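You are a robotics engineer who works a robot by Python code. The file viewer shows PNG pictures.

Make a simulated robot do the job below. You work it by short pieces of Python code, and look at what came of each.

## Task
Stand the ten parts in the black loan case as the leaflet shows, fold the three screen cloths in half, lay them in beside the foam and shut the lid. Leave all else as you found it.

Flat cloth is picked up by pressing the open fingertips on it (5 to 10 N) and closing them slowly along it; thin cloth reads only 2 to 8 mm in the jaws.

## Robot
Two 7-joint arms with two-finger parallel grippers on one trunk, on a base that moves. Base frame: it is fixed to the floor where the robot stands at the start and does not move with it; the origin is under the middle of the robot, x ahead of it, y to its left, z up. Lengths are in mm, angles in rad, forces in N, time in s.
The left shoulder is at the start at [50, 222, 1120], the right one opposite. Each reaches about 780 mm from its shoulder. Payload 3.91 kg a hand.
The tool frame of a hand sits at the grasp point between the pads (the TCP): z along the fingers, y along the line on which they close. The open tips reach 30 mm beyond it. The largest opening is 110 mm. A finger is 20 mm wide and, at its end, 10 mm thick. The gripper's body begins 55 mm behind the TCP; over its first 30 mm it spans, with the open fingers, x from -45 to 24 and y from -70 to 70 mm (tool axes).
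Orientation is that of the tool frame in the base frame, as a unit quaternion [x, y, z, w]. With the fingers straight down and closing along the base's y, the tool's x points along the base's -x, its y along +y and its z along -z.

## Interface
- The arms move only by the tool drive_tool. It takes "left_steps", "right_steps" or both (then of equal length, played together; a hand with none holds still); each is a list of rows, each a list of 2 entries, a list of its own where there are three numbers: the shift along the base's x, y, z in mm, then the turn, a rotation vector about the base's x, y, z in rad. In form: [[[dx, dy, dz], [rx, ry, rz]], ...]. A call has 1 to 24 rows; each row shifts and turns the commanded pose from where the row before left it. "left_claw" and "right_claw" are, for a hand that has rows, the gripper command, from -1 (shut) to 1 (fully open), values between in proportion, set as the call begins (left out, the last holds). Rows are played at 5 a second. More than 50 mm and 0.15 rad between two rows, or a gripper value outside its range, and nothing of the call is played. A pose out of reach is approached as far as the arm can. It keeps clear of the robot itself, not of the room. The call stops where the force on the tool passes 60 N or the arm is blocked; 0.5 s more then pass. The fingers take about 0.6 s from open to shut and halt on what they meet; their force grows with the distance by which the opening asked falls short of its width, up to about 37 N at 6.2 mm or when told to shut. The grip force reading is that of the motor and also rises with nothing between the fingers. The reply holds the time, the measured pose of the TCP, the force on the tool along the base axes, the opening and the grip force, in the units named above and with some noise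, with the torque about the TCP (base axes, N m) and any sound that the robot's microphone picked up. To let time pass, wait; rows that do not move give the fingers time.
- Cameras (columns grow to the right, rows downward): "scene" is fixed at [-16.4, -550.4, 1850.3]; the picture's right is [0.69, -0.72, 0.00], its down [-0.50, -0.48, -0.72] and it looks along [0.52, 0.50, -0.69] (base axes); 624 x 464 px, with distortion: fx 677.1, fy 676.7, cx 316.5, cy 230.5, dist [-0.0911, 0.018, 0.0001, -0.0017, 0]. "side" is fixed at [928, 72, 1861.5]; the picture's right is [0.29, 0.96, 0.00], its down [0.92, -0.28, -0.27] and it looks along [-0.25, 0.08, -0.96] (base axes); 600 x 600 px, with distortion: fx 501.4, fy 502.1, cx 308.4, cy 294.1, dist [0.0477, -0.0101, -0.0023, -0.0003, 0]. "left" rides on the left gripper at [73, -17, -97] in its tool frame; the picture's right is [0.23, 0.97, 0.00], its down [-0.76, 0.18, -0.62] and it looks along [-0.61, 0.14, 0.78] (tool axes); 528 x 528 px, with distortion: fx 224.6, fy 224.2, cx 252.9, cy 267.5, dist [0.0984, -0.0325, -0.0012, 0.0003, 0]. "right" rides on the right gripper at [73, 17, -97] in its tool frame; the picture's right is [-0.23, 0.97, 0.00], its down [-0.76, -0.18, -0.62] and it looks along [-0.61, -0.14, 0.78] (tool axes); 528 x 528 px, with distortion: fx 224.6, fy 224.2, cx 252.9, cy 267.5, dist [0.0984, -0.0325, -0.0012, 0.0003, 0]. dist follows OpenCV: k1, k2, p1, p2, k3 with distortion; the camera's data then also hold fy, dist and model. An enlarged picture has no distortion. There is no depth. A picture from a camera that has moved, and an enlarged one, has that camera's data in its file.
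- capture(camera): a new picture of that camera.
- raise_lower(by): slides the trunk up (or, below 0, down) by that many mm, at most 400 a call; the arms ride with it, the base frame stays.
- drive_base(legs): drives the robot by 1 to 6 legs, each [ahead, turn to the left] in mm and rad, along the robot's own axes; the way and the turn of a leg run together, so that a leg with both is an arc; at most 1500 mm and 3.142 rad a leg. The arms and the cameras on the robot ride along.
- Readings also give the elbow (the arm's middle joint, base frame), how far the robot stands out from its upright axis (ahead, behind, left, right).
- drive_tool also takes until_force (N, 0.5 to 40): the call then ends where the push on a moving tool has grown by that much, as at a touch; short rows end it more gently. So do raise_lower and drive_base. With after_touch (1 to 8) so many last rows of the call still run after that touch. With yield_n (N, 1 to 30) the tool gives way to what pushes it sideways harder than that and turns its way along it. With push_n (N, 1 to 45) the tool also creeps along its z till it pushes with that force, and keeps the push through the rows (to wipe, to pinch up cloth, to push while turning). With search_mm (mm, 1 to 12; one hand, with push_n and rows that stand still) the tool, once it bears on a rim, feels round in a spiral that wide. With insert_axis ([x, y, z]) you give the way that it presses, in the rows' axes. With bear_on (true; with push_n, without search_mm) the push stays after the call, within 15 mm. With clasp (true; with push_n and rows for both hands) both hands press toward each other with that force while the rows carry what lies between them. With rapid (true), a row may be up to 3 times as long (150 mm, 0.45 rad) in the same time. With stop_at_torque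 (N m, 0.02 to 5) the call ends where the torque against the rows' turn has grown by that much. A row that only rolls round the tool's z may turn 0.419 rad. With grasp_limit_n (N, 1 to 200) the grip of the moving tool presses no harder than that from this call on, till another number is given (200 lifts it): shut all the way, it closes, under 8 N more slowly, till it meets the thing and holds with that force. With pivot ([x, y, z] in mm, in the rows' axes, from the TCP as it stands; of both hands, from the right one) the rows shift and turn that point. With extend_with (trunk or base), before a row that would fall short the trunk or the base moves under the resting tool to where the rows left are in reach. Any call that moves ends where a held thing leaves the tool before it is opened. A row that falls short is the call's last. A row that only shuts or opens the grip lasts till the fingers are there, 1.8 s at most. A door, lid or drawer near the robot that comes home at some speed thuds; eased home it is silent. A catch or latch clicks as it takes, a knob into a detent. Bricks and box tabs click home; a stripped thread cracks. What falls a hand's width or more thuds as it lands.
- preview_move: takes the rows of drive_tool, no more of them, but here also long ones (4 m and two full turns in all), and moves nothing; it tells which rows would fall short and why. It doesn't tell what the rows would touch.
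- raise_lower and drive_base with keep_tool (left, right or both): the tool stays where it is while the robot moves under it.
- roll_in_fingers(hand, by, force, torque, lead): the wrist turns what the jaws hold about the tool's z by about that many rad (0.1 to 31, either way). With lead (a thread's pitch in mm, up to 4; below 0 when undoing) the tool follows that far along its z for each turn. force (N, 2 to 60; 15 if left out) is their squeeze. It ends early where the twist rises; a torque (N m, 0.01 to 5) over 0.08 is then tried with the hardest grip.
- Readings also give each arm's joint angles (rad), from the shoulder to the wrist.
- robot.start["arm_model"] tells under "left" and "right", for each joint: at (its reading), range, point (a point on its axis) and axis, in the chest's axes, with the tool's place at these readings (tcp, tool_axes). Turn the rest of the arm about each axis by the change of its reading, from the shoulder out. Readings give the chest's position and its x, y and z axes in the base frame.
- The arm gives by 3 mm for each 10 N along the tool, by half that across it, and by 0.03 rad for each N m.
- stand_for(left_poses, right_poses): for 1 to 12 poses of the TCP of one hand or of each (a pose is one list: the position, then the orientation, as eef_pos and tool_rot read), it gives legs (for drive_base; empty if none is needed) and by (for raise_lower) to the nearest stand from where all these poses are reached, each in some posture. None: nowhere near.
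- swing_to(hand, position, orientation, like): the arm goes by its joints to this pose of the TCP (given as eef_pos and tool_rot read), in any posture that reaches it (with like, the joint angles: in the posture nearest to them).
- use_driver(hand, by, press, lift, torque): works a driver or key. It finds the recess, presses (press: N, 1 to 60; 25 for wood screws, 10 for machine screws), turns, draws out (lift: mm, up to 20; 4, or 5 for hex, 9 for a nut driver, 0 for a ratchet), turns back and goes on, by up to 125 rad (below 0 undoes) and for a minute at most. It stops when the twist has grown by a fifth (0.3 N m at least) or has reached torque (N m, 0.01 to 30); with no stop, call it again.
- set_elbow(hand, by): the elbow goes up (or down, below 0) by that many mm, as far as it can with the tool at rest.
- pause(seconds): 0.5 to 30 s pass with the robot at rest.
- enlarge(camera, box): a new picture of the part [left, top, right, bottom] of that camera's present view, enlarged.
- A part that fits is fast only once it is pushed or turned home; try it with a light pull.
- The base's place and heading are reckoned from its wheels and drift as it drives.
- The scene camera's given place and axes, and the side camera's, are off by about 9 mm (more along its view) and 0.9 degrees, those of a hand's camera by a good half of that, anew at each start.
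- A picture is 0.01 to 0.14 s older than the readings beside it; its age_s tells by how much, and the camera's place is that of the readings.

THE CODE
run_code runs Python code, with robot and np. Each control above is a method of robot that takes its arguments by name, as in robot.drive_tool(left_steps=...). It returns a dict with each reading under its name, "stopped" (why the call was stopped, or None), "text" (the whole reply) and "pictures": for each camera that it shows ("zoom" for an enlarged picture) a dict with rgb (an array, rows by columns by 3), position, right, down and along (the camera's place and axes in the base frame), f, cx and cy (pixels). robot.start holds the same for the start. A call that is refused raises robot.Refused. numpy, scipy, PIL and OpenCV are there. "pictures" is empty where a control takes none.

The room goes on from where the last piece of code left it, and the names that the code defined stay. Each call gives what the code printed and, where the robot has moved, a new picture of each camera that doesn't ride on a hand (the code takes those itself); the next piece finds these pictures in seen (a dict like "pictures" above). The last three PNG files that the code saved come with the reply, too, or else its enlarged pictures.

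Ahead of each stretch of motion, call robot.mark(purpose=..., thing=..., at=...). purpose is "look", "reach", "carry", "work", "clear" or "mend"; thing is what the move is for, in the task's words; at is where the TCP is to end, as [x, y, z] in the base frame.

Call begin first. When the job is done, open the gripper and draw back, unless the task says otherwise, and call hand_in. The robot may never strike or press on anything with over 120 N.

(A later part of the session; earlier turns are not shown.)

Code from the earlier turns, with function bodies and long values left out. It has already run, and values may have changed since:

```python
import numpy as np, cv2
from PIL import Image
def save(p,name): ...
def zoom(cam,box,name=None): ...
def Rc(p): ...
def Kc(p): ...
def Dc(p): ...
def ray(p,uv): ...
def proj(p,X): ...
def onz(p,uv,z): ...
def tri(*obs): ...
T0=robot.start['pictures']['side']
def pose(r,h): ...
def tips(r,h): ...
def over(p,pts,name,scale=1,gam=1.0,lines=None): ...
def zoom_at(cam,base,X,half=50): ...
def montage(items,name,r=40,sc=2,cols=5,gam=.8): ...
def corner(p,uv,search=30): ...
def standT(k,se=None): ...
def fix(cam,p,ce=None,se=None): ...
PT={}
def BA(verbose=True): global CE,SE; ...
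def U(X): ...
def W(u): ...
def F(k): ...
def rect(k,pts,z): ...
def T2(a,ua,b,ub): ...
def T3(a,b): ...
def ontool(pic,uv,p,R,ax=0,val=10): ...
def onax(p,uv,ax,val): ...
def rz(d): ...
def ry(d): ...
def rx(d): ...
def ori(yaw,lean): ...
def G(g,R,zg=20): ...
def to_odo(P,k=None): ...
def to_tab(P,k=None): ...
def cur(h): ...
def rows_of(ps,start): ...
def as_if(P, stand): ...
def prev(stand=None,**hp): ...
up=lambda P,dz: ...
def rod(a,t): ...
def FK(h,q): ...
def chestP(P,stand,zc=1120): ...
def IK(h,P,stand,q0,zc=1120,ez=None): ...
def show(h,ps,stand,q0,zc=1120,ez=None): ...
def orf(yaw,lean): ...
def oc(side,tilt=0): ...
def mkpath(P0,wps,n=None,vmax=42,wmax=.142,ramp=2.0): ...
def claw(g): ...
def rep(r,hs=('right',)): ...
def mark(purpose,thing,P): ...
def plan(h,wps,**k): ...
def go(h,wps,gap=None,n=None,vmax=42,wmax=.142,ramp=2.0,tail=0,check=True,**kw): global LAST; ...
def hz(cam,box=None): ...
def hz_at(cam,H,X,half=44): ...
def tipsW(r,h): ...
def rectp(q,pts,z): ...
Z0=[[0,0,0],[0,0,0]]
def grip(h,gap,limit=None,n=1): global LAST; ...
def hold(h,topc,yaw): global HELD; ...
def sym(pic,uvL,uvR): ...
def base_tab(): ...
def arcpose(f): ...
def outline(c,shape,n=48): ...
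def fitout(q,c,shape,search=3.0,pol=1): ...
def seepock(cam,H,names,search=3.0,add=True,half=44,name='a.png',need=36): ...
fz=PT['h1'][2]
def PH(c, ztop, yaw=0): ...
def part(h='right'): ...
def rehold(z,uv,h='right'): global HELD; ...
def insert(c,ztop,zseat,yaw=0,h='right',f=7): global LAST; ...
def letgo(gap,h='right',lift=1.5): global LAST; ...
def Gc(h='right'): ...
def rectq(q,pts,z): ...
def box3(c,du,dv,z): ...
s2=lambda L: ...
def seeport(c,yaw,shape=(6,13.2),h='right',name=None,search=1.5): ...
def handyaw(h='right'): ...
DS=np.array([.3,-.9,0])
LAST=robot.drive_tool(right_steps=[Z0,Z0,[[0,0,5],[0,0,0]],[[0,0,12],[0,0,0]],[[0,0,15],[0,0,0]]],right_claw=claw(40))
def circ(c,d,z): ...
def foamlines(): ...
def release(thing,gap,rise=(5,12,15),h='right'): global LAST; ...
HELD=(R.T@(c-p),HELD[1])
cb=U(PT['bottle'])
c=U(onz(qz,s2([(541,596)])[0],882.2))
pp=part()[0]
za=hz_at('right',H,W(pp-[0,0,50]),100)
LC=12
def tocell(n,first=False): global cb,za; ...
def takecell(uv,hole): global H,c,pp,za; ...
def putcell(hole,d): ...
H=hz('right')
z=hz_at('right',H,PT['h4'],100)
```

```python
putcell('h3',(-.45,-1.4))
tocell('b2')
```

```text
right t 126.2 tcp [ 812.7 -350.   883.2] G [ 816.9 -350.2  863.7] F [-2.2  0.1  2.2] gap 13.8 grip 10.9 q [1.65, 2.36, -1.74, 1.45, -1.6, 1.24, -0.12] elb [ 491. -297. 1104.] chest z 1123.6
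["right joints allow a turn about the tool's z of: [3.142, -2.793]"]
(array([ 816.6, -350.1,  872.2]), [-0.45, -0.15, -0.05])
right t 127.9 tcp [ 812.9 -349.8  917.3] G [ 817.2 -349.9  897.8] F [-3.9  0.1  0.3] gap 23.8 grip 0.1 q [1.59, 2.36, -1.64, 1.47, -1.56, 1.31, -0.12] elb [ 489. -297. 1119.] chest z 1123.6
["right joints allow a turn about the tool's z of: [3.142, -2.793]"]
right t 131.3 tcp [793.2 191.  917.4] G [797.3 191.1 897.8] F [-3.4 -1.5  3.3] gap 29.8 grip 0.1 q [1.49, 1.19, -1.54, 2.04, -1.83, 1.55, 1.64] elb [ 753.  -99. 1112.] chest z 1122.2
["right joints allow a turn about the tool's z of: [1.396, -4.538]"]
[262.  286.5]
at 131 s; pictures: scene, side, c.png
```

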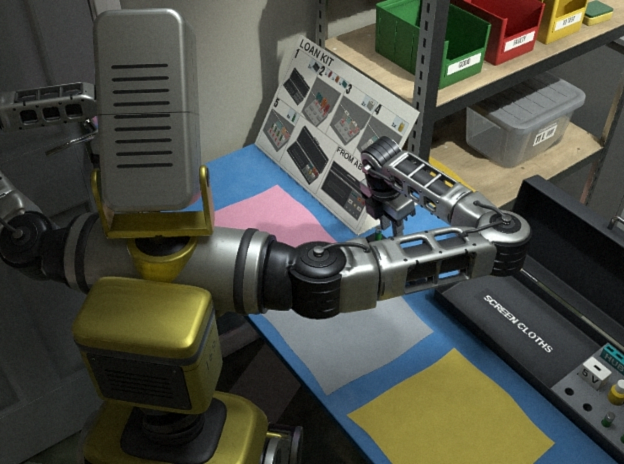

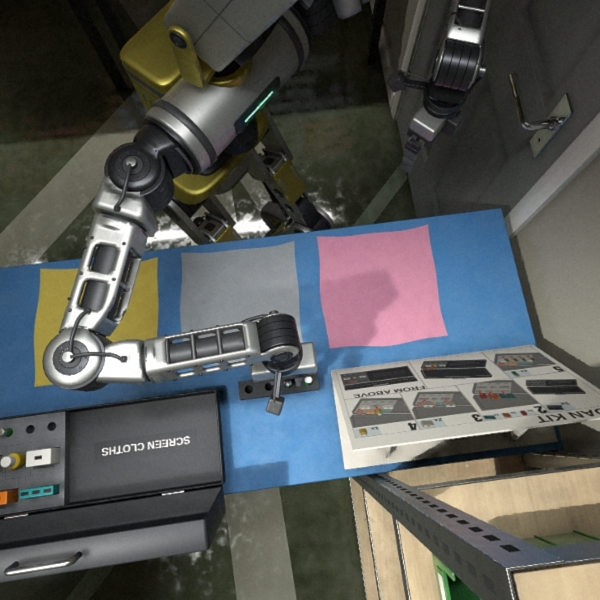

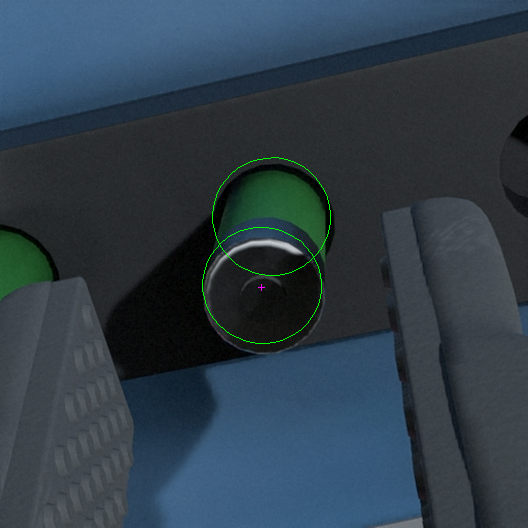

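```python
o_=takecell((264.5,296.5),'h2')
```

```text
seen [796.4 190.8 871.2] [-1.2 -0.   0. ]
right t 132.7 tcp [792.4 190.3 881.7] G [796.4 190.3 862.1] F [-3.  -1.7  3. ] gap 29.8 grip 0.0 q [1.41, 1.18, -1.57, 2.02, -1.9, 1.48, 1.65] elb [ 753.  -96. 1101.] chest z 1122.2
["right joints allow a turn about the tool's z of: [1.396, -4.712]"]
right t 134.6 tcp [792.3 190.2 881.8] G [796.4 190.2 862.2] F [-3.  -1.8  3. ] gap 13.8 grip 10.2 q [1.41, 1.18, -1.57, 2.02, -1.9, 1.48, 1.65] elb [ 753.  -96. 1101.] chest z 1122.2
["right joints allow a turn about the tool's z of: [1.396, -4.712]"]
in hand [ 1.8 -0.6 11.2]
right t 138.7 tcp [ 813.4 -309.5  912.3] G [ 817.4 -309.5  892.7] F [-3.3  2.5  1.8] gap 13.8 grip 11.2 q [1.59, 2.37, -1.65, 1.61, -1.59, 1.3, 0.02] elb [ 487. -297. 1118.] chest z 1122.7
["right joints allow a turn about the tool's z of: [2.967, -2.967]"]
(array([ 817.4, -309.5,  901.7]), [0.1, 0.12, 0.01])
top [517. 695.]
h1 d [-0.13, -0.67] size [16.43] inl 48
h2 d [-1.07, 1.1] size [14.41] inl 27
h3 d [0.03, -0.76] size [16.61] inl 31
h4 d [-0.1, -0.87] size [16.55] inl 34
at 139 s; pictures: scene, side, c.png, a.png
```

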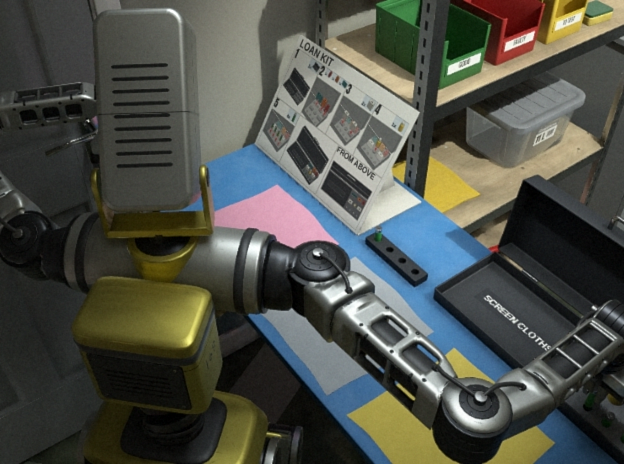

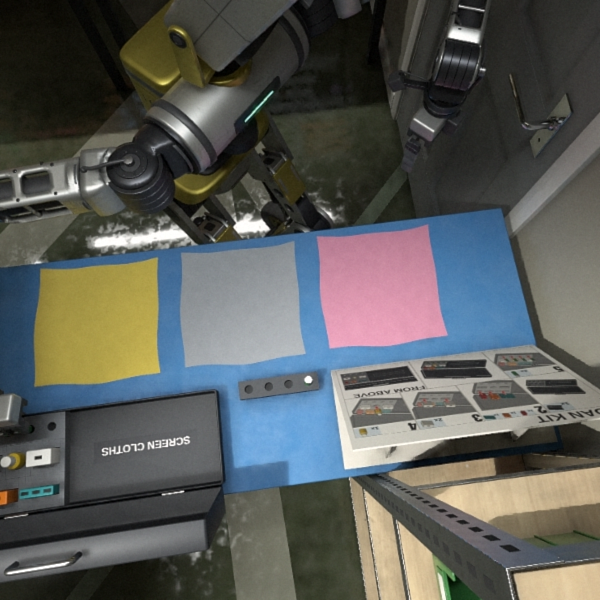

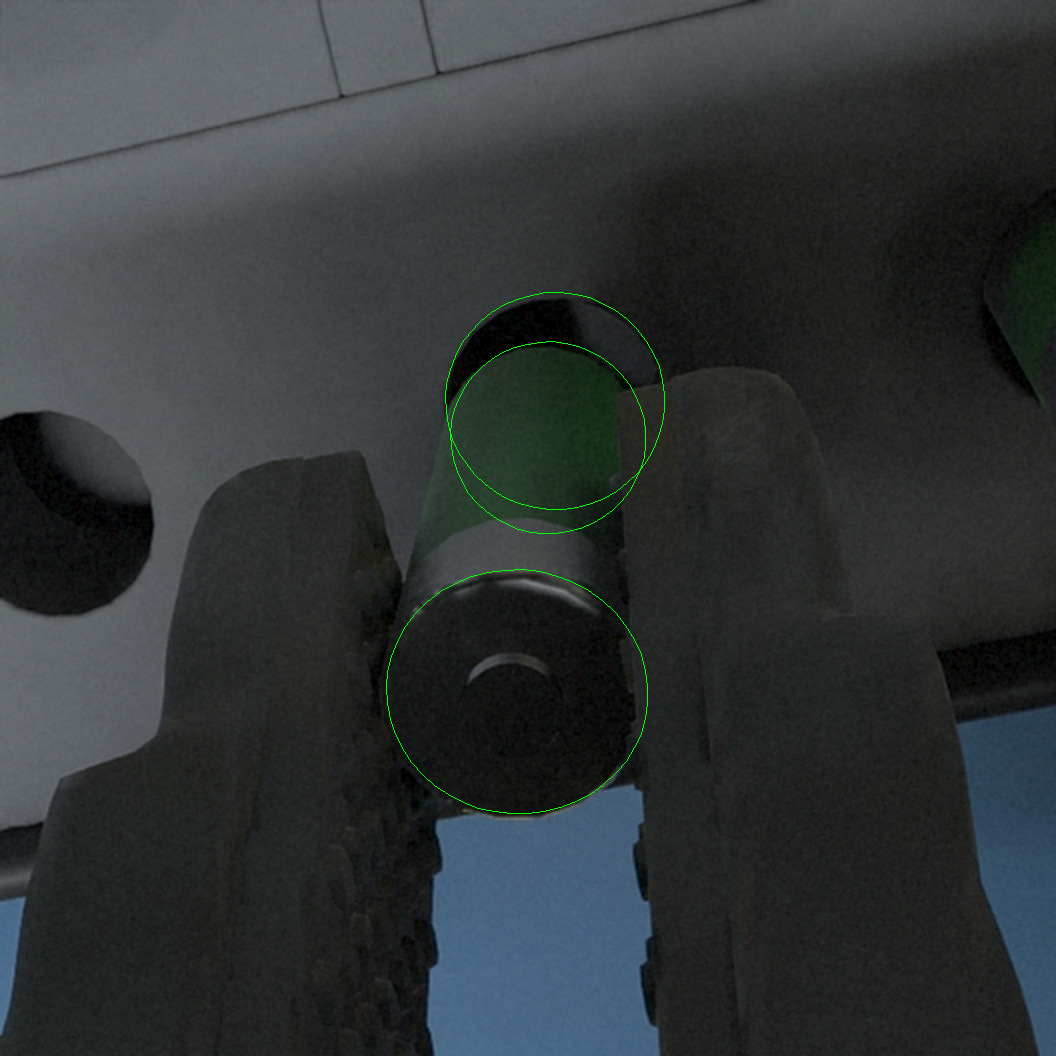

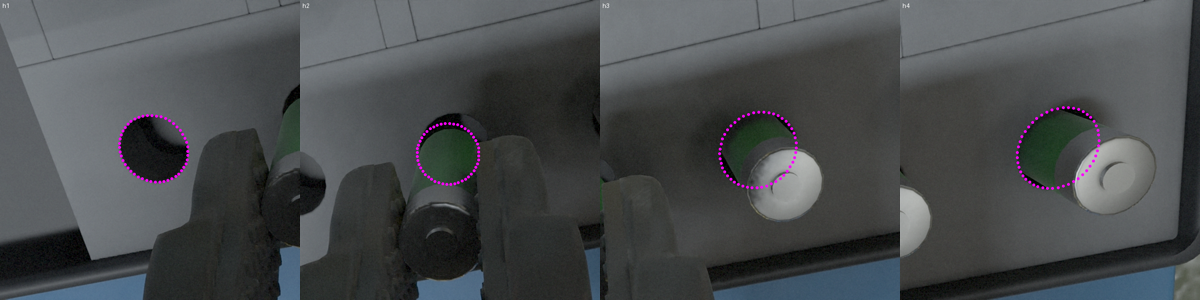

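```python
putcell('h2',(-.1,-1.2))
tocell('b1')
```

```text
right t 140.8 tcp [ 813.2 -310.2  882.4] G [ 817.3 -310.2  862.8] F [-2.5  1.3  3.9] gap 13.8 grip 11.2 q [1.61, 2.37, -1.75, 1.6, -1.61, 1.22, 0.02] elb [ 488. -297. 1111.] chest z 1122.8
["right joints allow a turn about the tool's z of: [2.967, -2.967]"]
(array([ 817.3, -310.2,  871.8]), [-0.1, -0.24, -0.01])
right t 142.5 tcp [ 813.5 -310.   916.9] G [ 817.7 -310.   897.3] F [-1.5  0.5 -2.1] gap 23.8 grip 0.1 q [1.58, 2.37, -1.64, 1.61, -1.59, 1.3, 0.02] elb [ 486. -298. 1120.] chest z 1122.6
["right joints allow a turn about the tool's z of: [2.967, -2.967]"]
right t 145.9 tcp [792.6 230.6 916.9] G [796.7 230.5 897.3] F [-2.5 -0.6  1.1] gap 29.8 grip 0.1 q [1.48, 1.04, -1.52, 1.94, -1.83, 1.58, 1.67] elb [ 764.  -57. 1109.] chest z 1123.1
["right joints allow a turn about the tool's z of: [1.396, -4.712]"]
[261.8 288.8]
at 146 s; pictures: scene, side, c.png
```

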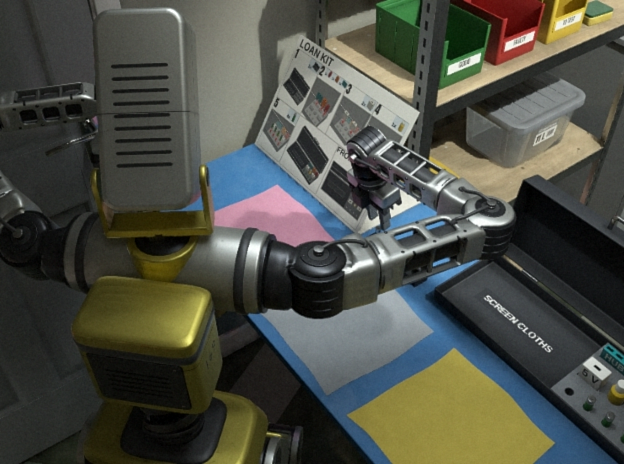

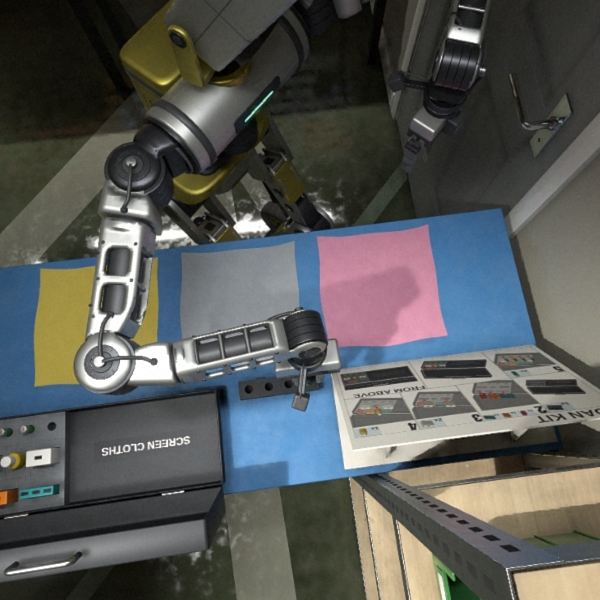

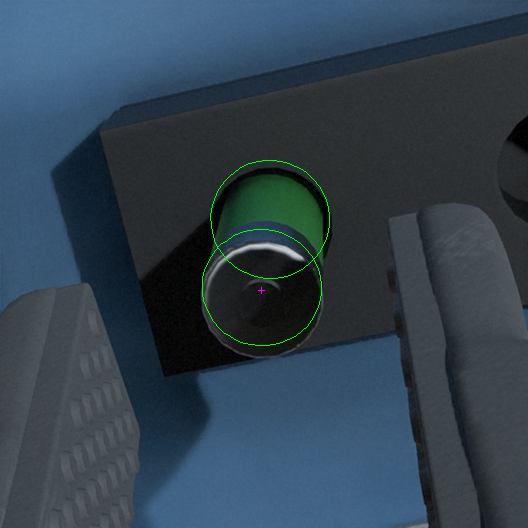

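```python
o_=takecell((263,300.5),'h1')
```

```text
seen [796.  230.8 871.2] [-1.4  0.2  0. ]
right t 147.1 tcp [792.3 230.2 881.6] G [796.5 230.3 862. ] F [-1.8  1.7  3.2] gap 29.8 grip 0.0 q [1.4, 1.04, -1.55, 1.93, -1.9, 1.5, 1.69] elb [ 762.  -58. 1096.] chest z 1123.1
["right joints allow a turn about the tool's z of: [1.222, -4.712]"]
right t 149.0 tcp [792.4 230.  881.7] G [796.5 230.1 862.1] F [-1.8  1.7  3.3] gap 13.8 grip 11.0 q [1.4, 1.04, -1.55, 1.93, -1.9, 1.5, 1.69] elb [ 762.  -58. 1096.] chest z 1123.1
["right joints allow a turn about the tool's z of: [1.222, -4.712]"]
in hand [ 1.4 -0.8 11. ]
right t 153.2 tcp [ 813.3 -269.4  912.4] G [ 817.5 -269.3  892.8] F [-2.2 -0.9  0.1] gap 13.8 grip 11.2 q [1.57, 2.37, -1.66, 1.75, -1.61, 1.27, 0.17] elb [ 487. -297. 1124.] chest z 1124.8
["right joints allow a turn about the tool's z of: [2.793, -3.142]"]
(array([ 817. , -269.4,  901.9]), [0.22, -0.1, 0.14])
top [505.9 693.4]
h1 d [-0.47, -0.94] size [16.89] inl 35
h2 d [-0.19, -0.98] size [16.88] inl 34
h3 d [-0.28, -1.34] size [16.78] inl 36
h4 d [-0.25, -1.43] size [16.8] inl 37
at 153 s; pictures: scene, side, c.png, a.png
```

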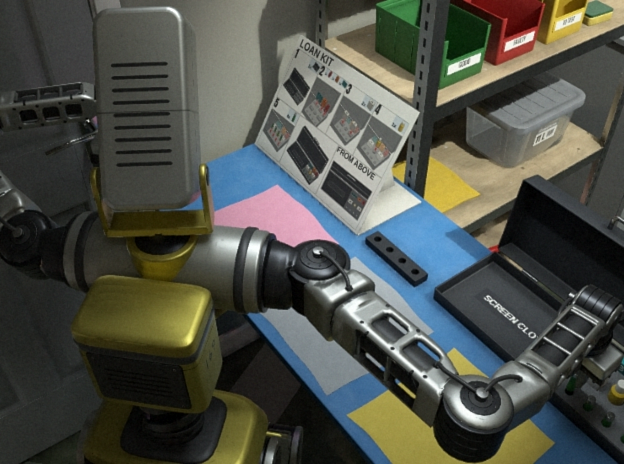

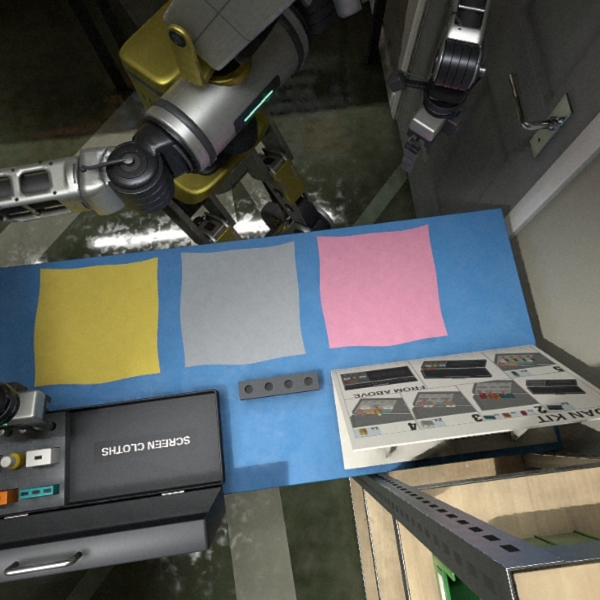

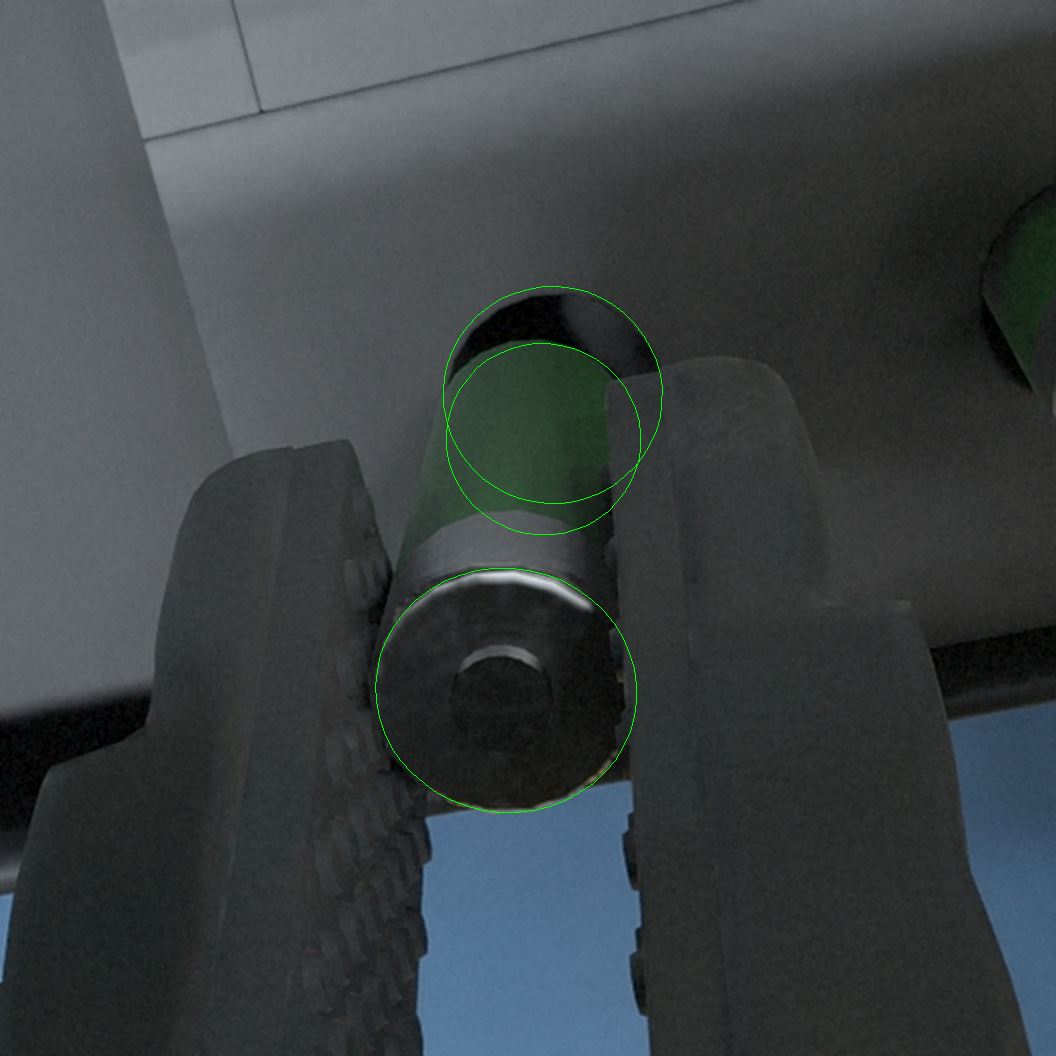

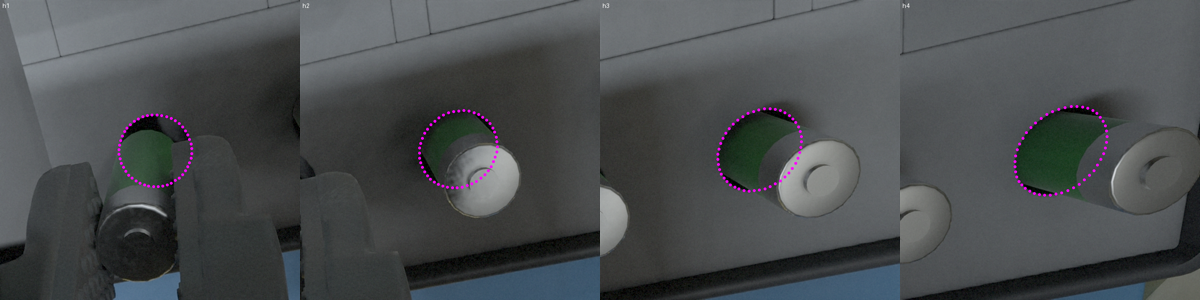

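```python
putcell('h1',(-.4,-1.45))
H=hz('right');z=hz_at('right',H,PT['hb'],230);over(fix('right',z),None,'a.png',gam=.7,scale=2)
def ortho(q,u0,u1,v0,v1,z,s=2):
    uu,vv=np.meshgrid(np.arange(u1,u0,-1/s),np.arange(v1,v0,-1/s),indexing='ij')
    uv=proj(q,W(np.c_[uu.ravel(),vv.ravel(),np.full(uu.size,z)])).astype(np.float32).reshape(*uu.shape,2)
    return cv2.remap(q['rgb'],uv[...,0],uv[...,1],cv2.INTER_LINEAR)
CL={};ims=[]
for n in 'pgy':
    cc=np.mean([U(PT[n+str(i)]) for i in(1,2,3,4)],0);q=fix('side',zoom_at('side',fix('side',T0),W(cc),78))
    im=ortho(q,cc[0]-145,cc[0]+145,cc[1]-145,cc[1]+145,820);g=cv2.GaussianBlur(im.astype(np.float32),(0,0),1.5)
    m=((g[...,0]-g[...,2])/(g.sum(2)+1)>-.07).astype(np.uint8);_,lab=cv2.connectedComponents(m);m=lab==lab[290,290]
    ii,jj=np.nonzero(m);ce=np.array([cc[0]+145-ii.mean()/2,cc[1]+145-jj.mean()/2]);print(n,'corners mean',cc,'centroid',ce,'area',m.sum()/4)
    for j in (60,90,120,200,290,380,460,490,520):
        col=np.nonzero(m[:,j])[0];print('   v',round(cc[1]+145-j/2),'u',round(cc[0]+145-col.max()/2),round(cc[0]+145-col.min()/2),'mid',round(cc[0]+145-(col.max()+col.min())/4,1))
    row=np.nonzero(m[290])[0];print('   v range at middle',cc[1]+145-row.max()/2,cc[1]+145-row.min()/2);CL[n]=ce;ims.append(im)
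Image.fromarray(np.hstack(ims)).resize((1305,435)).save('b.png')
```

```text
right t 155.3 tcp [ 813.6 -270.5  882.5] G [ 817.7 -270.5  862.9] F [-1.3 -0.9  3.3] gap 13.8 grip 10.9 q [1.59, 2.35, -1.75, 1.73, -1.65, 1.21, 0.18] elb [ 491. -297. 1116.] chest z 1122.0
["right joints allow a turn about the tool's z of: [2.793, -3.142]"]
(array([ 817.2, -270.5,  872. ]), [-0.21, 0.1, -0.25])
right t 157.0 tcp [ 813.7 -270.5  916.7] G [ 817.8 -270.5  897.1] F [-1.6  0.   0. ] gap 23.8 grip 0.0 q [1.54, 2.37, -1.63, 1.74, -1.6, 1.28, 0.18] elb [ 488. -297. 1127.] chest z 1122.0
["right joints allow a turn about the tool's z of: [2.793, -3.142]"]
p corners mean [610.1 411.7 819.4] centroid [614.4 408.8] area 62243.25
   v 527 u 489 739 mid 613.6
   v 512 u 491 739 mid 614.6
   v 497 u 493 738 mid 615.4
   v 457 u 493 741 mid 616.6
   v 412 u 491 744 mid 617.4
   v 367 u 491 740 mid 615.1
   v 327 u 487 734 mid 610.6
   v 312 u 485 734 mid 609.4
   v 297 u 483 734 mid 608.6
   v range at middle 280.21589881053205 534.215898810532
g corners mean [610.2 111.8 819.3] centroid [614.6 109.1] area 61472.5
   v 227 u 489 738 mid 613.5
   v 212 u 492 738 mid 615.0
   v 197 u 493 738 mid 615.7
   v 157 u 493 740 mid 616.7
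   v 112 u 491 743 mid 617.2
   v 67 u 492 739 mid 615.2
   v 27 u 488 734 mid 611.0
   v 12 u 486 733 mid 609.7
   v -3 u 484 733 mid 608.5
   v range at middle -18.681074920554977 233.81892507944502
y corners mean [ 610.1 -187.8  819.7] centroid [ 614.5 -190.5] area 62513.5
   v -73 u 488 739 mid 613.4
   v -88 u 491 739 mid 614.9
   v -103 u 492 739 mid 615.6
   v -143 u 493 741 mid 616.9
   v -188 u 490 744 mid 617.1
   v -233 u 491 740 mid 615.1
   v -273 u 487 735 mid 610.9
   v -288 u 485 734 mid 609.6
   v -303 u 483 734 mid 608.4
   v range at middle -319.33870863959555 -64.83870863959555
at 157 s; pictures: scene, side, a.png, b.png
```

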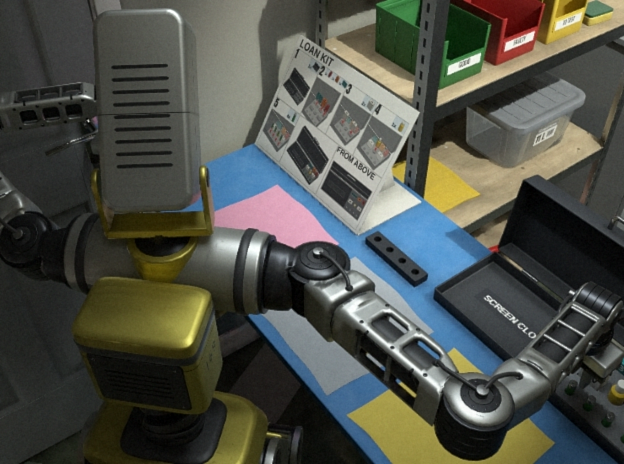

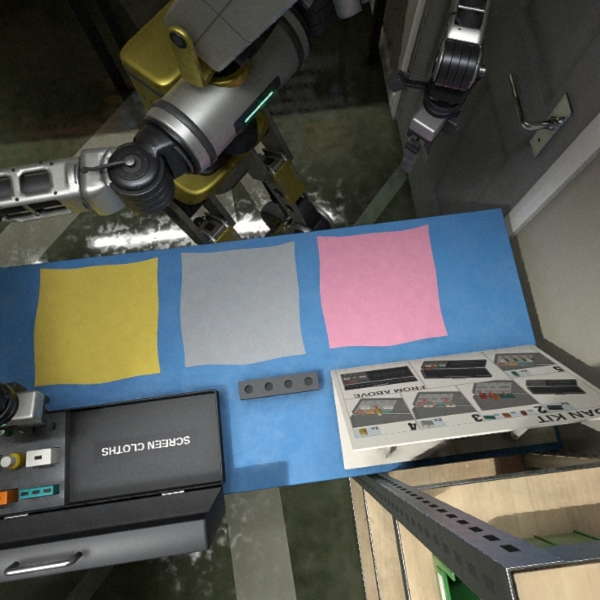

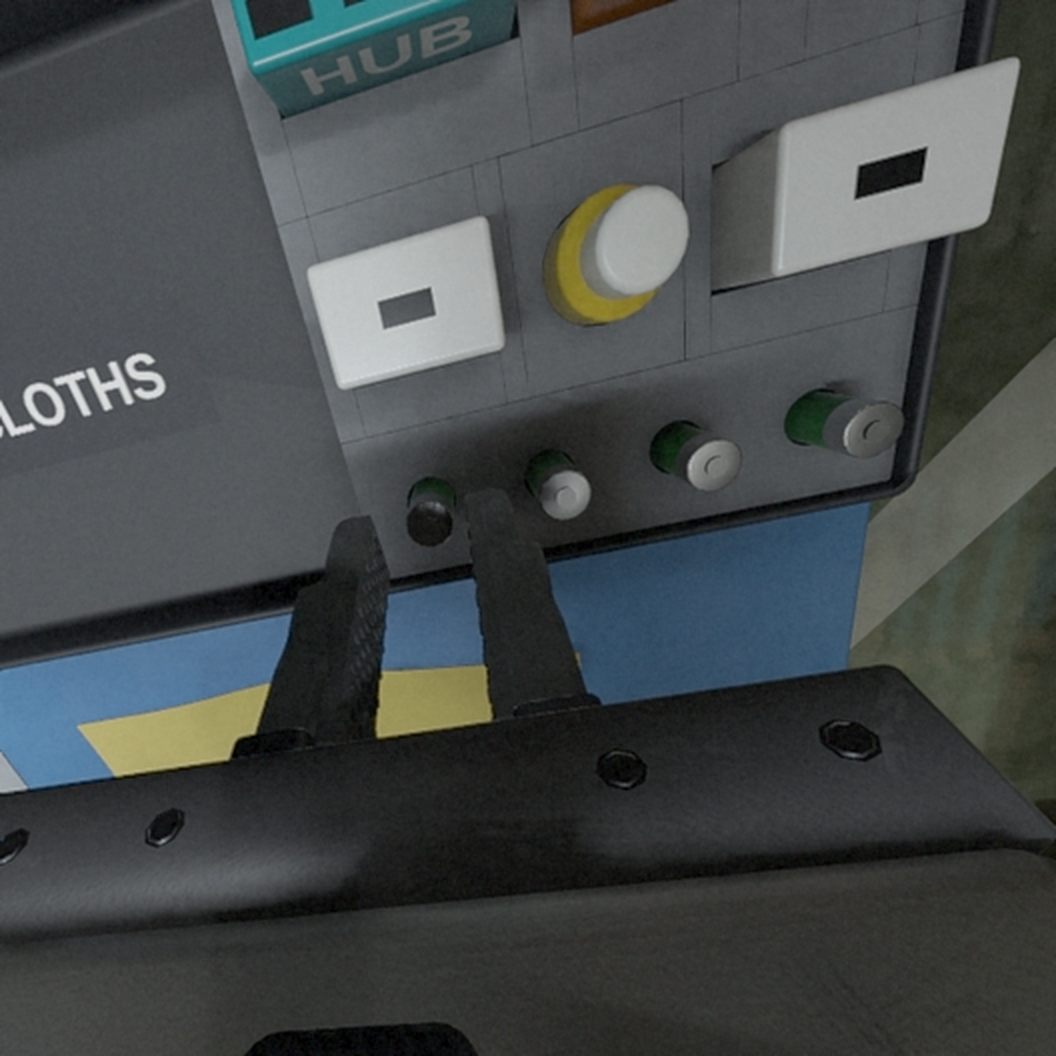

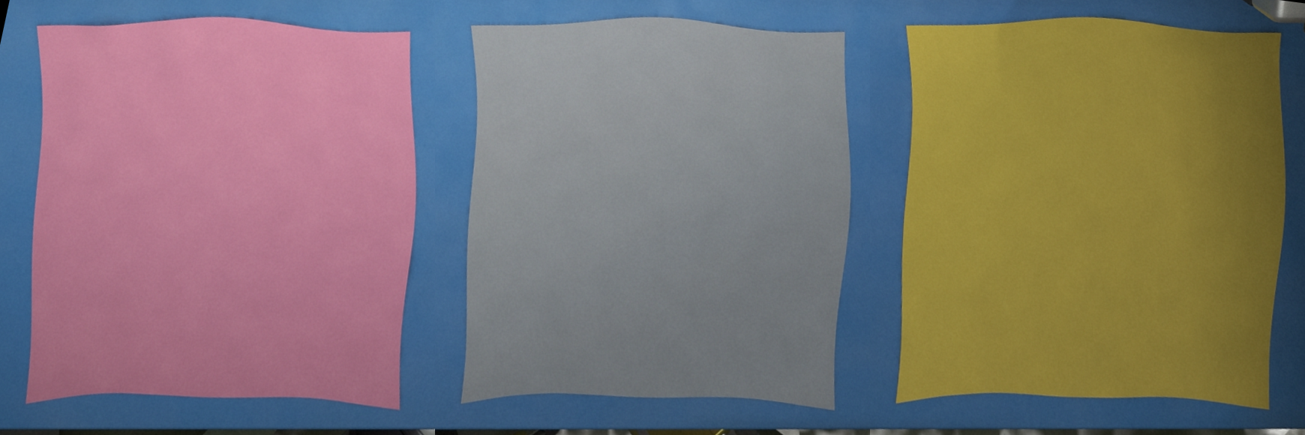

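```python
def TP(t,R): return G(t,R,30)     # pose from the fingertip point
OC=ori(-90,0)
def pinchpts(n): return {'left':np.array([CL[n][0]+.3,CL[n][1]+98]),'right':np.array([CL[n][0]-4,CL[n][1]-101])}
def pair(c,z,yaw=0,tilt=0,w=199):
    return {h:TP(np.array([c[0],c[1],z])+rz(yaw)@[0,s*w/2,0],rz(yaw)@ry(-tilt)@OC) for h,s in(('left',1),('right',-1))}
def rows2(wl,wr,n=None,**k):
    if n is None: n=max(len(mkpath(cur('left'),wl,**k)),len(mkpath(cur('right'),wr,**k)))
    return plan('left',wl,n=n,**k),plan('right',wr,n=n,**k)
def go2(wl,wr,gap=None,n=None,vmax=42,wmax=.142,ramp=2.0,tail=0,dry=False,**kw):
    global LAST
    a,b_=rows2(wl,wr,n=n,vmax=vmax,wmax=wmax,ramp=ramp);a=a+[Z0]*tail;b_=b_+[Z0]*tail
    assert len(a)<=24,len(a)
    t=robot.preview_move(left_steps=a,right_steps=b_)['text']
    if dry: print(len(a),t);return
    assert 'fall short' not in t,t
    if gap is not None: kw.update(left_claw=claw(gap),right_claw=claw(gap))
    LAST=robot.drive_tool(left_steps=a,right_steps=b_,**kw);rep2()
def tip(h):
    p,R=cur(h);return p+R@[0,0,30]
def rep2():
    r=LAST
    for h in('left','right'): print(h,'t',r['t'],'tip',tip(h),'F',np.array(r[h+'_ft_force']),'gap',r[h+'_finger_gap'],'grip',r[h+'_grasp_force'],'q',np.round(r[h+'_joint angles'],2).tolist(),'elb',to_tab((np.array(r[h+'_elbow'],float),np.eye(3)))[0].round(0))
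    if r['stopped']: print('STOPPED',r['stopped'])
    ex=[l for l in r['text'].split('\n') if not any(l.startswith(k) for k in('t:','left','right','trunk travel','robot x','stands out','chest '))]
    if ex: print(ex)
pp=pinchpts('p');print(pp,base_tab())
wl=[TP([500,515,950],ori(-25,0)),TP([*pp['left']-[12,0],865],ori(-84,0)),TP([*pp['left'],832],OC)]
wr=[TP([790,-90,925],orf(20,6)),TP([720,150,915],orf(58,0)),TP([*pp['right']+[12,-18],865],orf(86,0)),TP([*pp['right'],832],OC)]
go2(wl,wr,dry=True)
SB=(315,137,-10);bt=base_tab()
for h in('left','right'):
    q0=np.array(LAST[h+'_joint angles']);q0[6]=-1 if h=='left' else 0;print(h)
    q1=show(h,[TP([*pp[h],820],OC),pair((590,400),975)[h]],bt,q0,ez=1130)
    show(h,[pair((800,-50),975,-20,15)[h],pair((935,-100),935,0,35)[h],pair((840,-100),836,0,30)[h]]+[TP([*pinchpts(n)[h],z],OC) for n in'gy' for z in(820,960)],SB,q1,ez=1130)
```

```text
{'left': array([614.7, 506.8]), 'right': array([610.4, 307.8])} (np.float64(277.9507459759021), np.float64(123.78349661233423), np.float64(44.89537819417561))
19 every row is in reach
left
   [615. 507. 850.] [1.62, 0.18, -1.94, 1.22, 1.75, -1.25, -1.34] err 0.0 elbow [ 343.  549. 1127.]
   [ 590.  500. 1005.] [1.64, 0.29, -1.42, 1.38, 1.61, -1.75, -1.26] err 0.0 elbow [ 314.  569. 1143.]
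   [ 827.   46. 1004.] [1.6, 0.2, -1.38, 1.38, 1.34, -1.62, -0.59] err 0.0 elbow [ 701.  335. 1132.]
   [918.  -0. 960.] [1.6, -0.05, -1.64, 0.99, 1.04, -1.33, -0.28] err 0.0 elbow [ 689.  262. 1126.]
   [825.  -0. 862.] [1.6, -0.03, -1.94, 1.32, 1.14, -1.24, 0.12] err 0.0 elbow [ 691.  269. 1122.]
   [615. 207. 850.] [1.65, 0.68, -1.99, 2.34, 1.35, -1.26, 0.28] err 0.0 elbow [ 672.  475. 1131.]
   [615. 207. 990.] [1.64, 0.73, -1.38, 2.36, 1.77, -1.7, 0.24] err 0.0 elbow [ 665.  489. 1140.]
   [615. -93. 850.] [1.59, -0.35, -1.87, 1.27, 1.68, -1.28, 0.2] err 0.0 elbow [ 652.  183. 1120.]
   [615. -93. 990.] [1.63, -0.31, -1.42, 1.29, 1.59, -1.71, 0.21] err 0.0 elbow [ 656.  190. 1139.]
right
   [610. 308. 850.] [1.6, 0.6, -1.88, 2.02, -1.68, 1.29, 0.64] err 0.0 elbow [ 760.   74. 1121.]
   [ 590.  300. 1005.] [1.63, 0.6, -1.36, 2.08, -1.41, 1.76, 0.71] err 0.0 elbow [ 759.   73. 1139.]
   [ 759. -141. 1004.] [1.61, 0.79, -1.4, 1.81, -1.74, 1.66, -0.4] err 0.0 elbow [ 511. -324. 1133.]
   [ 918. -200.  960.] [1.59, 0.67, -1.61, 1.27, -1.84, 0.99, -1.06] err 0.0 elbow [ 538. -300. 1123.]
   [ 825. -200.  862.] [1.61, 0.86, -1.94, 1.64, -1.96, 0.83, -0.76] err 0.0 elbow [ 494. -337. 1122.]
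   [611.   8. 850.] [1.64, 0.5, -1.94, 2.16, -1.71, 1.26, -0.08] err 0.0 elbow [ 569. -263. 1131.]
   [611.   8. 990.] [1.63, 0.55, -1.4, 2.18, -1.42, 1.71, -0.11] err 0.0 elbow [ 561. -273. 1138.]
   [ 610. -292.  850.] [1.54, 1.38, -1.81, 1.97, -1.68, 1.32, -1.15] err 0.0 elbow [ 348. -388. 1113.]
   [ 610. -292.  990.] [1.77, 1.4, -1.59, 1.98, -1.47, 1.73, -1.16] err 0.0 elbow [ 342. -388. 1134.]
at 157 s; pictures: scene, side
```

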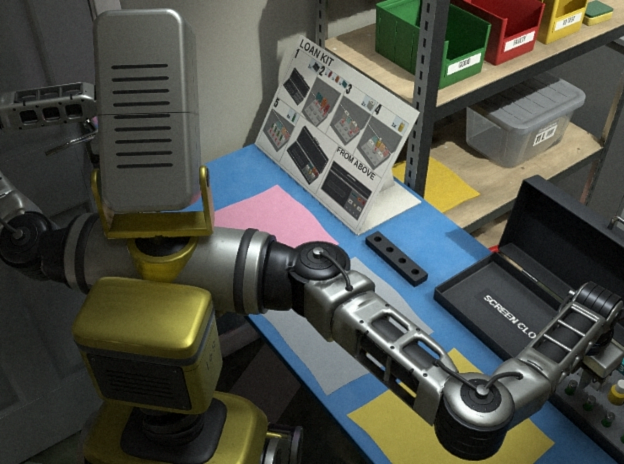

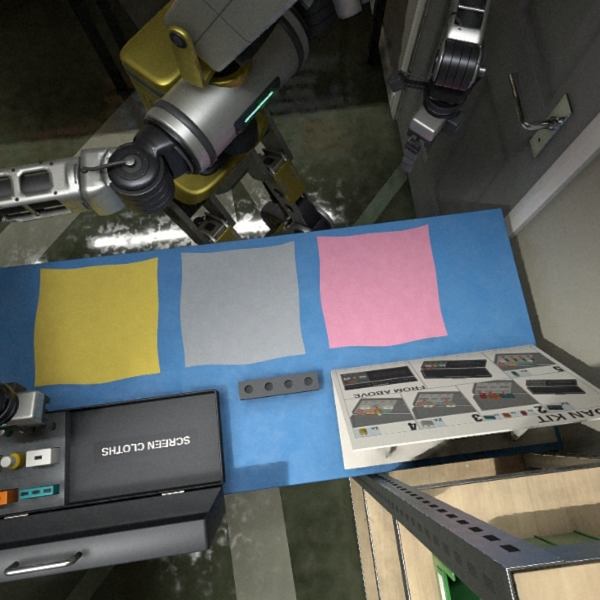

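```python
mark('reach','pink screen cloth',wr[-1])
go2(wl,wr,gap=50,vmax=40,wmax=.135)
HL=hz('left');HR=hz('right')
pts=[PT[n] for n in('p1','p2','p3','p4','g2','g3')]
over(fix('left',HL),pts[:4],'a.png',gam=.8);over(fix('right',HR),pts[:4],'b.png',gam=.8)
for h,Hh,ns in(('left',HL,('p2','p3')),('right',HR,('p2','p3','p1','p4'))):
    for n in ns:
        uv=proj(fix(h,Hh),PT[n])
        if 20<uv.min() and uv.max()<508:
            z=hz_at(h,Hh,PT[n]);c=corner(z,proj(fix(h,z),PT[n]),40);print(h,n,U(onz(fix(h,z),c,PT[n][2]))-U(PT[n]))
```

```text
left t 161.4 tip [614.9 506.7 831.8] F [ 1.2 -0.9  0.4] gap 50.0 grip 0.0 q [1.54, 0.21, -1.77, 1.23, 1.62, -1.37, -1.34] elb [ 337.  555. 1110.]
right t 161.4 tip [610.1 307.9 831.4] F [-1.   0.5  2.9] gap 49.8 grip 0.1 q [1.34, 0.63, -1.56, 2.02, -1.79, 1.53, 0.61] elb [ 758.   60. 1066.]
left p2 [ 0.3 -0.3  0. ]
left p3 [-1.6 -0.4  0. ]
right p1 [-1.  -1.2  0. ]
right p4 [-0.8 -1.3  0. ]
at 161 s; pictures: scene, side, a.png, b.png
```

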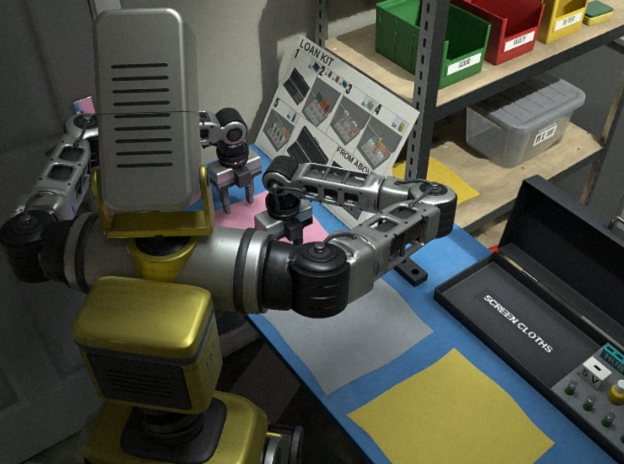

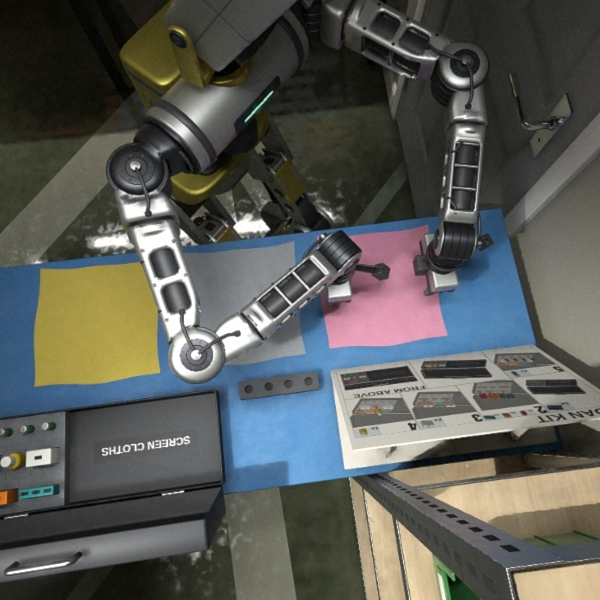

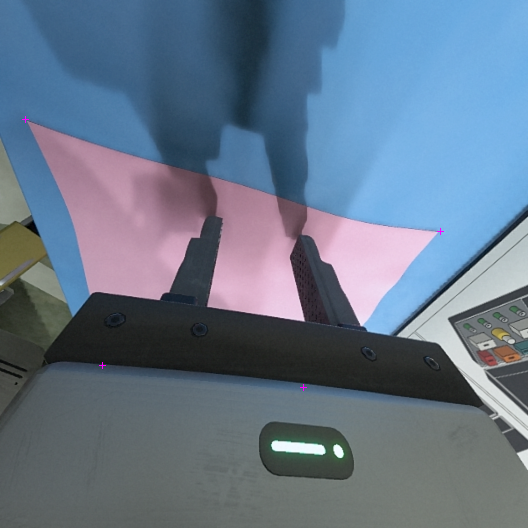

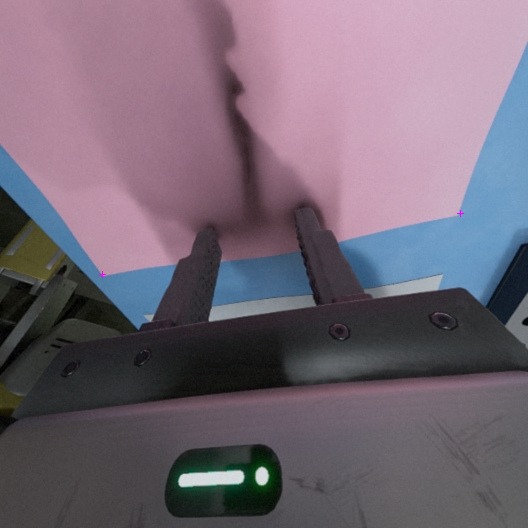

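```python
mark('reach','pink screen cloth',TP([*pp['right'],819],OC))
dz=lambda d:[[0,0,d],[0,0,0]]
LAST=robot.drive_tool(left_steps=[dz(-5),dz(-4)]+[Z0]*4,right_steps=[dz(-5),dz(-4)]+[Z0]*4,push_n=7);rep2()
```

```text
left t 162.8 tip [614.6 506.7 821.2] F [-0.8 -1.1  7.6] gap 49.8 grip 0.0 q [1.52, 0.21, -1.78, 1.22, 1.6, -1.35, -1.34] elb [ 337.  554. 1104.]
right t 162.8 tip [609.9 307.6 823.7] F [-1.9 -0.3  4.8] gap 49.8 grip 0.0 q [1.32, 0.63, -1.57, 2.02, -1.81, 1.52, 0.61] elb [ 757.   59. 1062.]
at 163 s; pictures: scene, side
```

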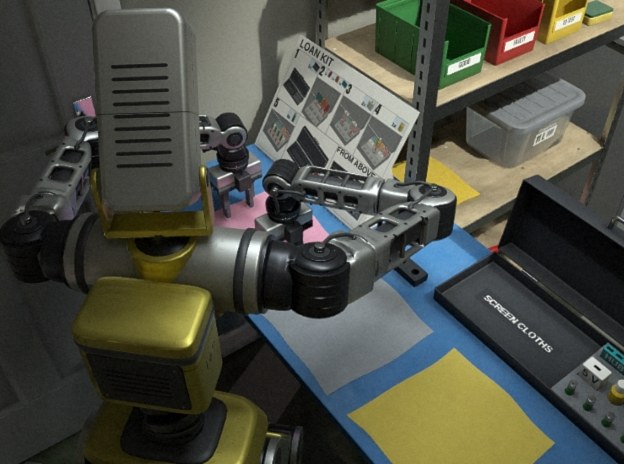

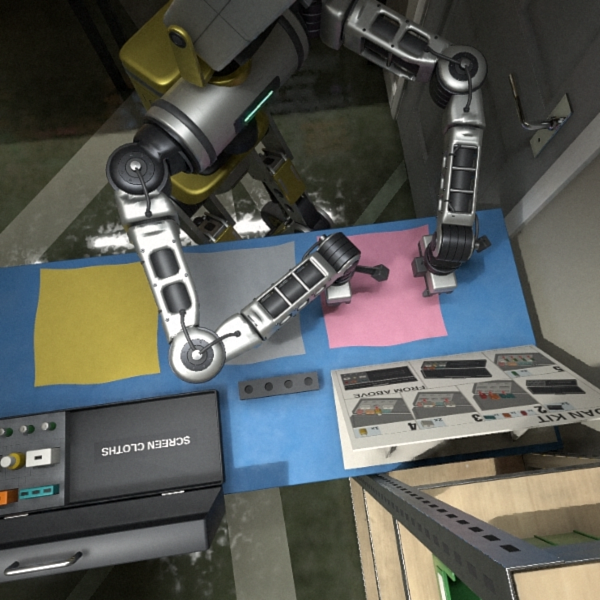

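```python
print(LAST['text'][-700:])
r=robot.capture(camera='right');print(r.keys())
LAST=robot.pause(seconds=0.5);rep2()
a=hz('right',[180,170,340,290]);b_=hz('left',[180,170,340,290]);Image.fromarray((255*(np.hstack([b_['rgb'],a['rgb']])/255.)**.7).astype(np.uint8)).save('a.png')
```

```text
, 204.4, 853.7]
right_tool_rot: [0.761, 0.648, 0.0, -0.002]
right_ft_force: [-1.9, -0.3, 4.8]
right_mean force: [-2.08, -0.31, 4.78]
right_moment: [-0.15, -0.33, -0.13]
right_finger_gap: 49.8
right_grasp_force: 0.0
right_joint angles: [1.325, 0.634, -1.573, 2.016, -1.81, 1.52, 0.606]
right_elbow: [752.0, -64.0, 1062.0]
left joints allow a turn about the tool's z of: [1.571, -4.363]
right joints allow a turn about the tool's z of: [2.443, -3.665]
trunk travel left (down, up): [-365.0, 118.0]
robot x, y, heading: [288.7, 74.7, 0.627]
stands out: [570.0, 290.0, 330.0, 440.0]
chest position: [289.5, 73.2, 1123.0]
chest axes: [[0.81, 0.5864, 0.0007], [-0.5864, 0.81, 0.0], [-0.0006, -0.0004, 1.0]]
dict_keys(['stopped', 'text', 'taken', 'pictures'])
left t 163.3 tip [614.6 506.7 821.2] F [-0.9 -1.   7.7] gap 49.8 grip 0.1 q [1.52, 0.21, -1.78, 1.22, 1.6, -1.35, -1.34] elb [ 337.  554. 1104.]
right t 163.3 tip [609.9 307.6 823.6] F [-1.8 -0.3  4.8] gap 49.8 grip 0.1 q [1.32, 0.63, -1.57, 2.02, -1.81, 1.52, 0.61] elb [ 757.   59. 1062.]
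at 163 s; pictures: scene, side, a.png
```

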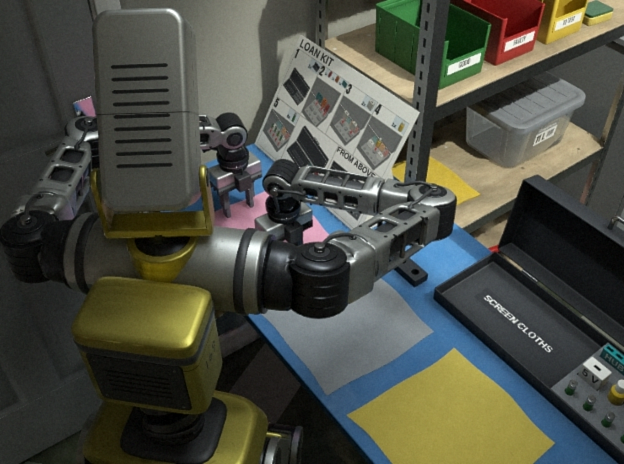

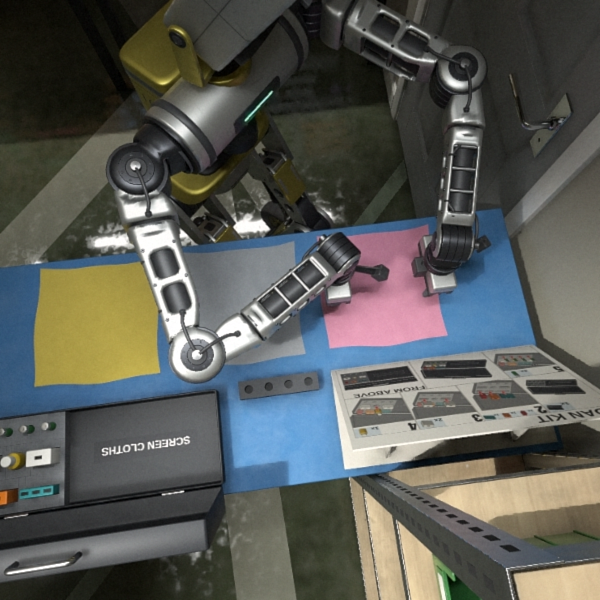

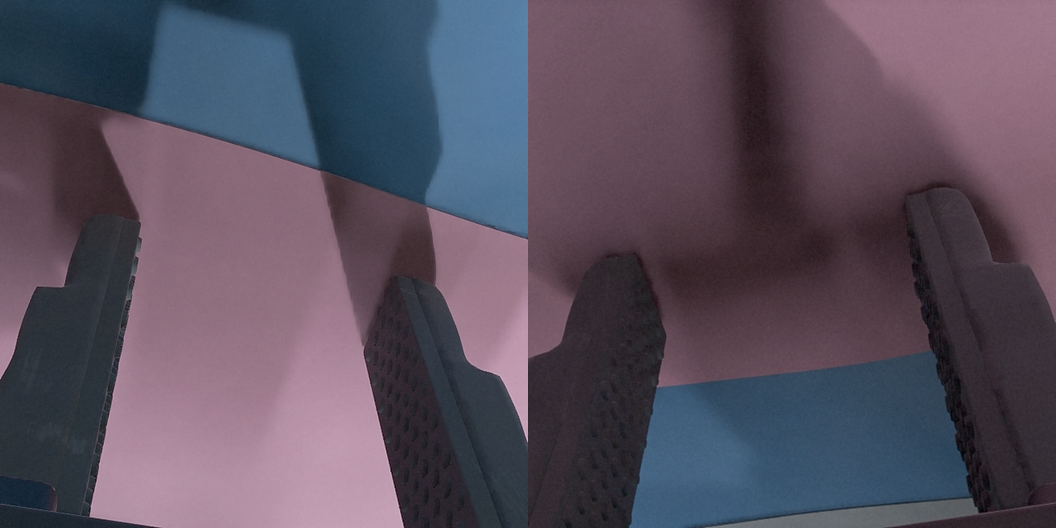

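```python
mark('work','pink screen cloth',TP([*pp['right'],822],OC))
LAST=robot.drive_tool(right_steps=[dz(-1.4),Z0]);rep2()
LAST=robot.drive_tool(left_steps=[Z0]*10,right_steps=[Z0]*10,left_claw=-1,right_claw=-1,push_n=7,grasp_limit_n=7.5);rep2()
a=hz('right',[130,130,390,330]);b_=hz('left',[130,130,390,330]);Image.fromarray((255*(np.hstack([b_['rgb'],a['rgb']])/255.)**.7).astype(np.uint8)).save('a.png')
z=zoom('side',[300,205,470,375],'b.png')
```

```text
left t 163.8 tip [614.6 506.7 821.2] F [-0.9 -1.   7.5] gap 49.8 grip 0.1 q [1.52, 0.21, -1.78, 1.22, 1.6, -1.35, -1.34] elb [ 337.  554. 1104.]
right t 163.8 tip [609.7 307.4 821.9] F [-2.1 -0.6  5. ] gap 49.8 grip 0.1 q [1.32, 0.63, -1.57, 2.02, -1.82, 1.52, 0.61] elb [ 757.   59. 1061.]
left t 169.6 tip [615.1 506.8 821.1] F [-1.2  0.   7.8] gap 2.2 grip 8.5 q [1.52, 0.2, -1.78, 1.22, 1.59, -1.35, -1.33] elb [ 338.  553. 1103.]
right t 169.6 tip [609.4 307.6 821. ] F [0.6 0.3 6.8] gap 0.0 grip 11.7 q [1.32, 0.63, -1.58, 2.01, -1.82, 1.52, 0.6] elb [ 757.   60. 1060.]
at 170 s; pictures: scene, side, a.png, b.png
```

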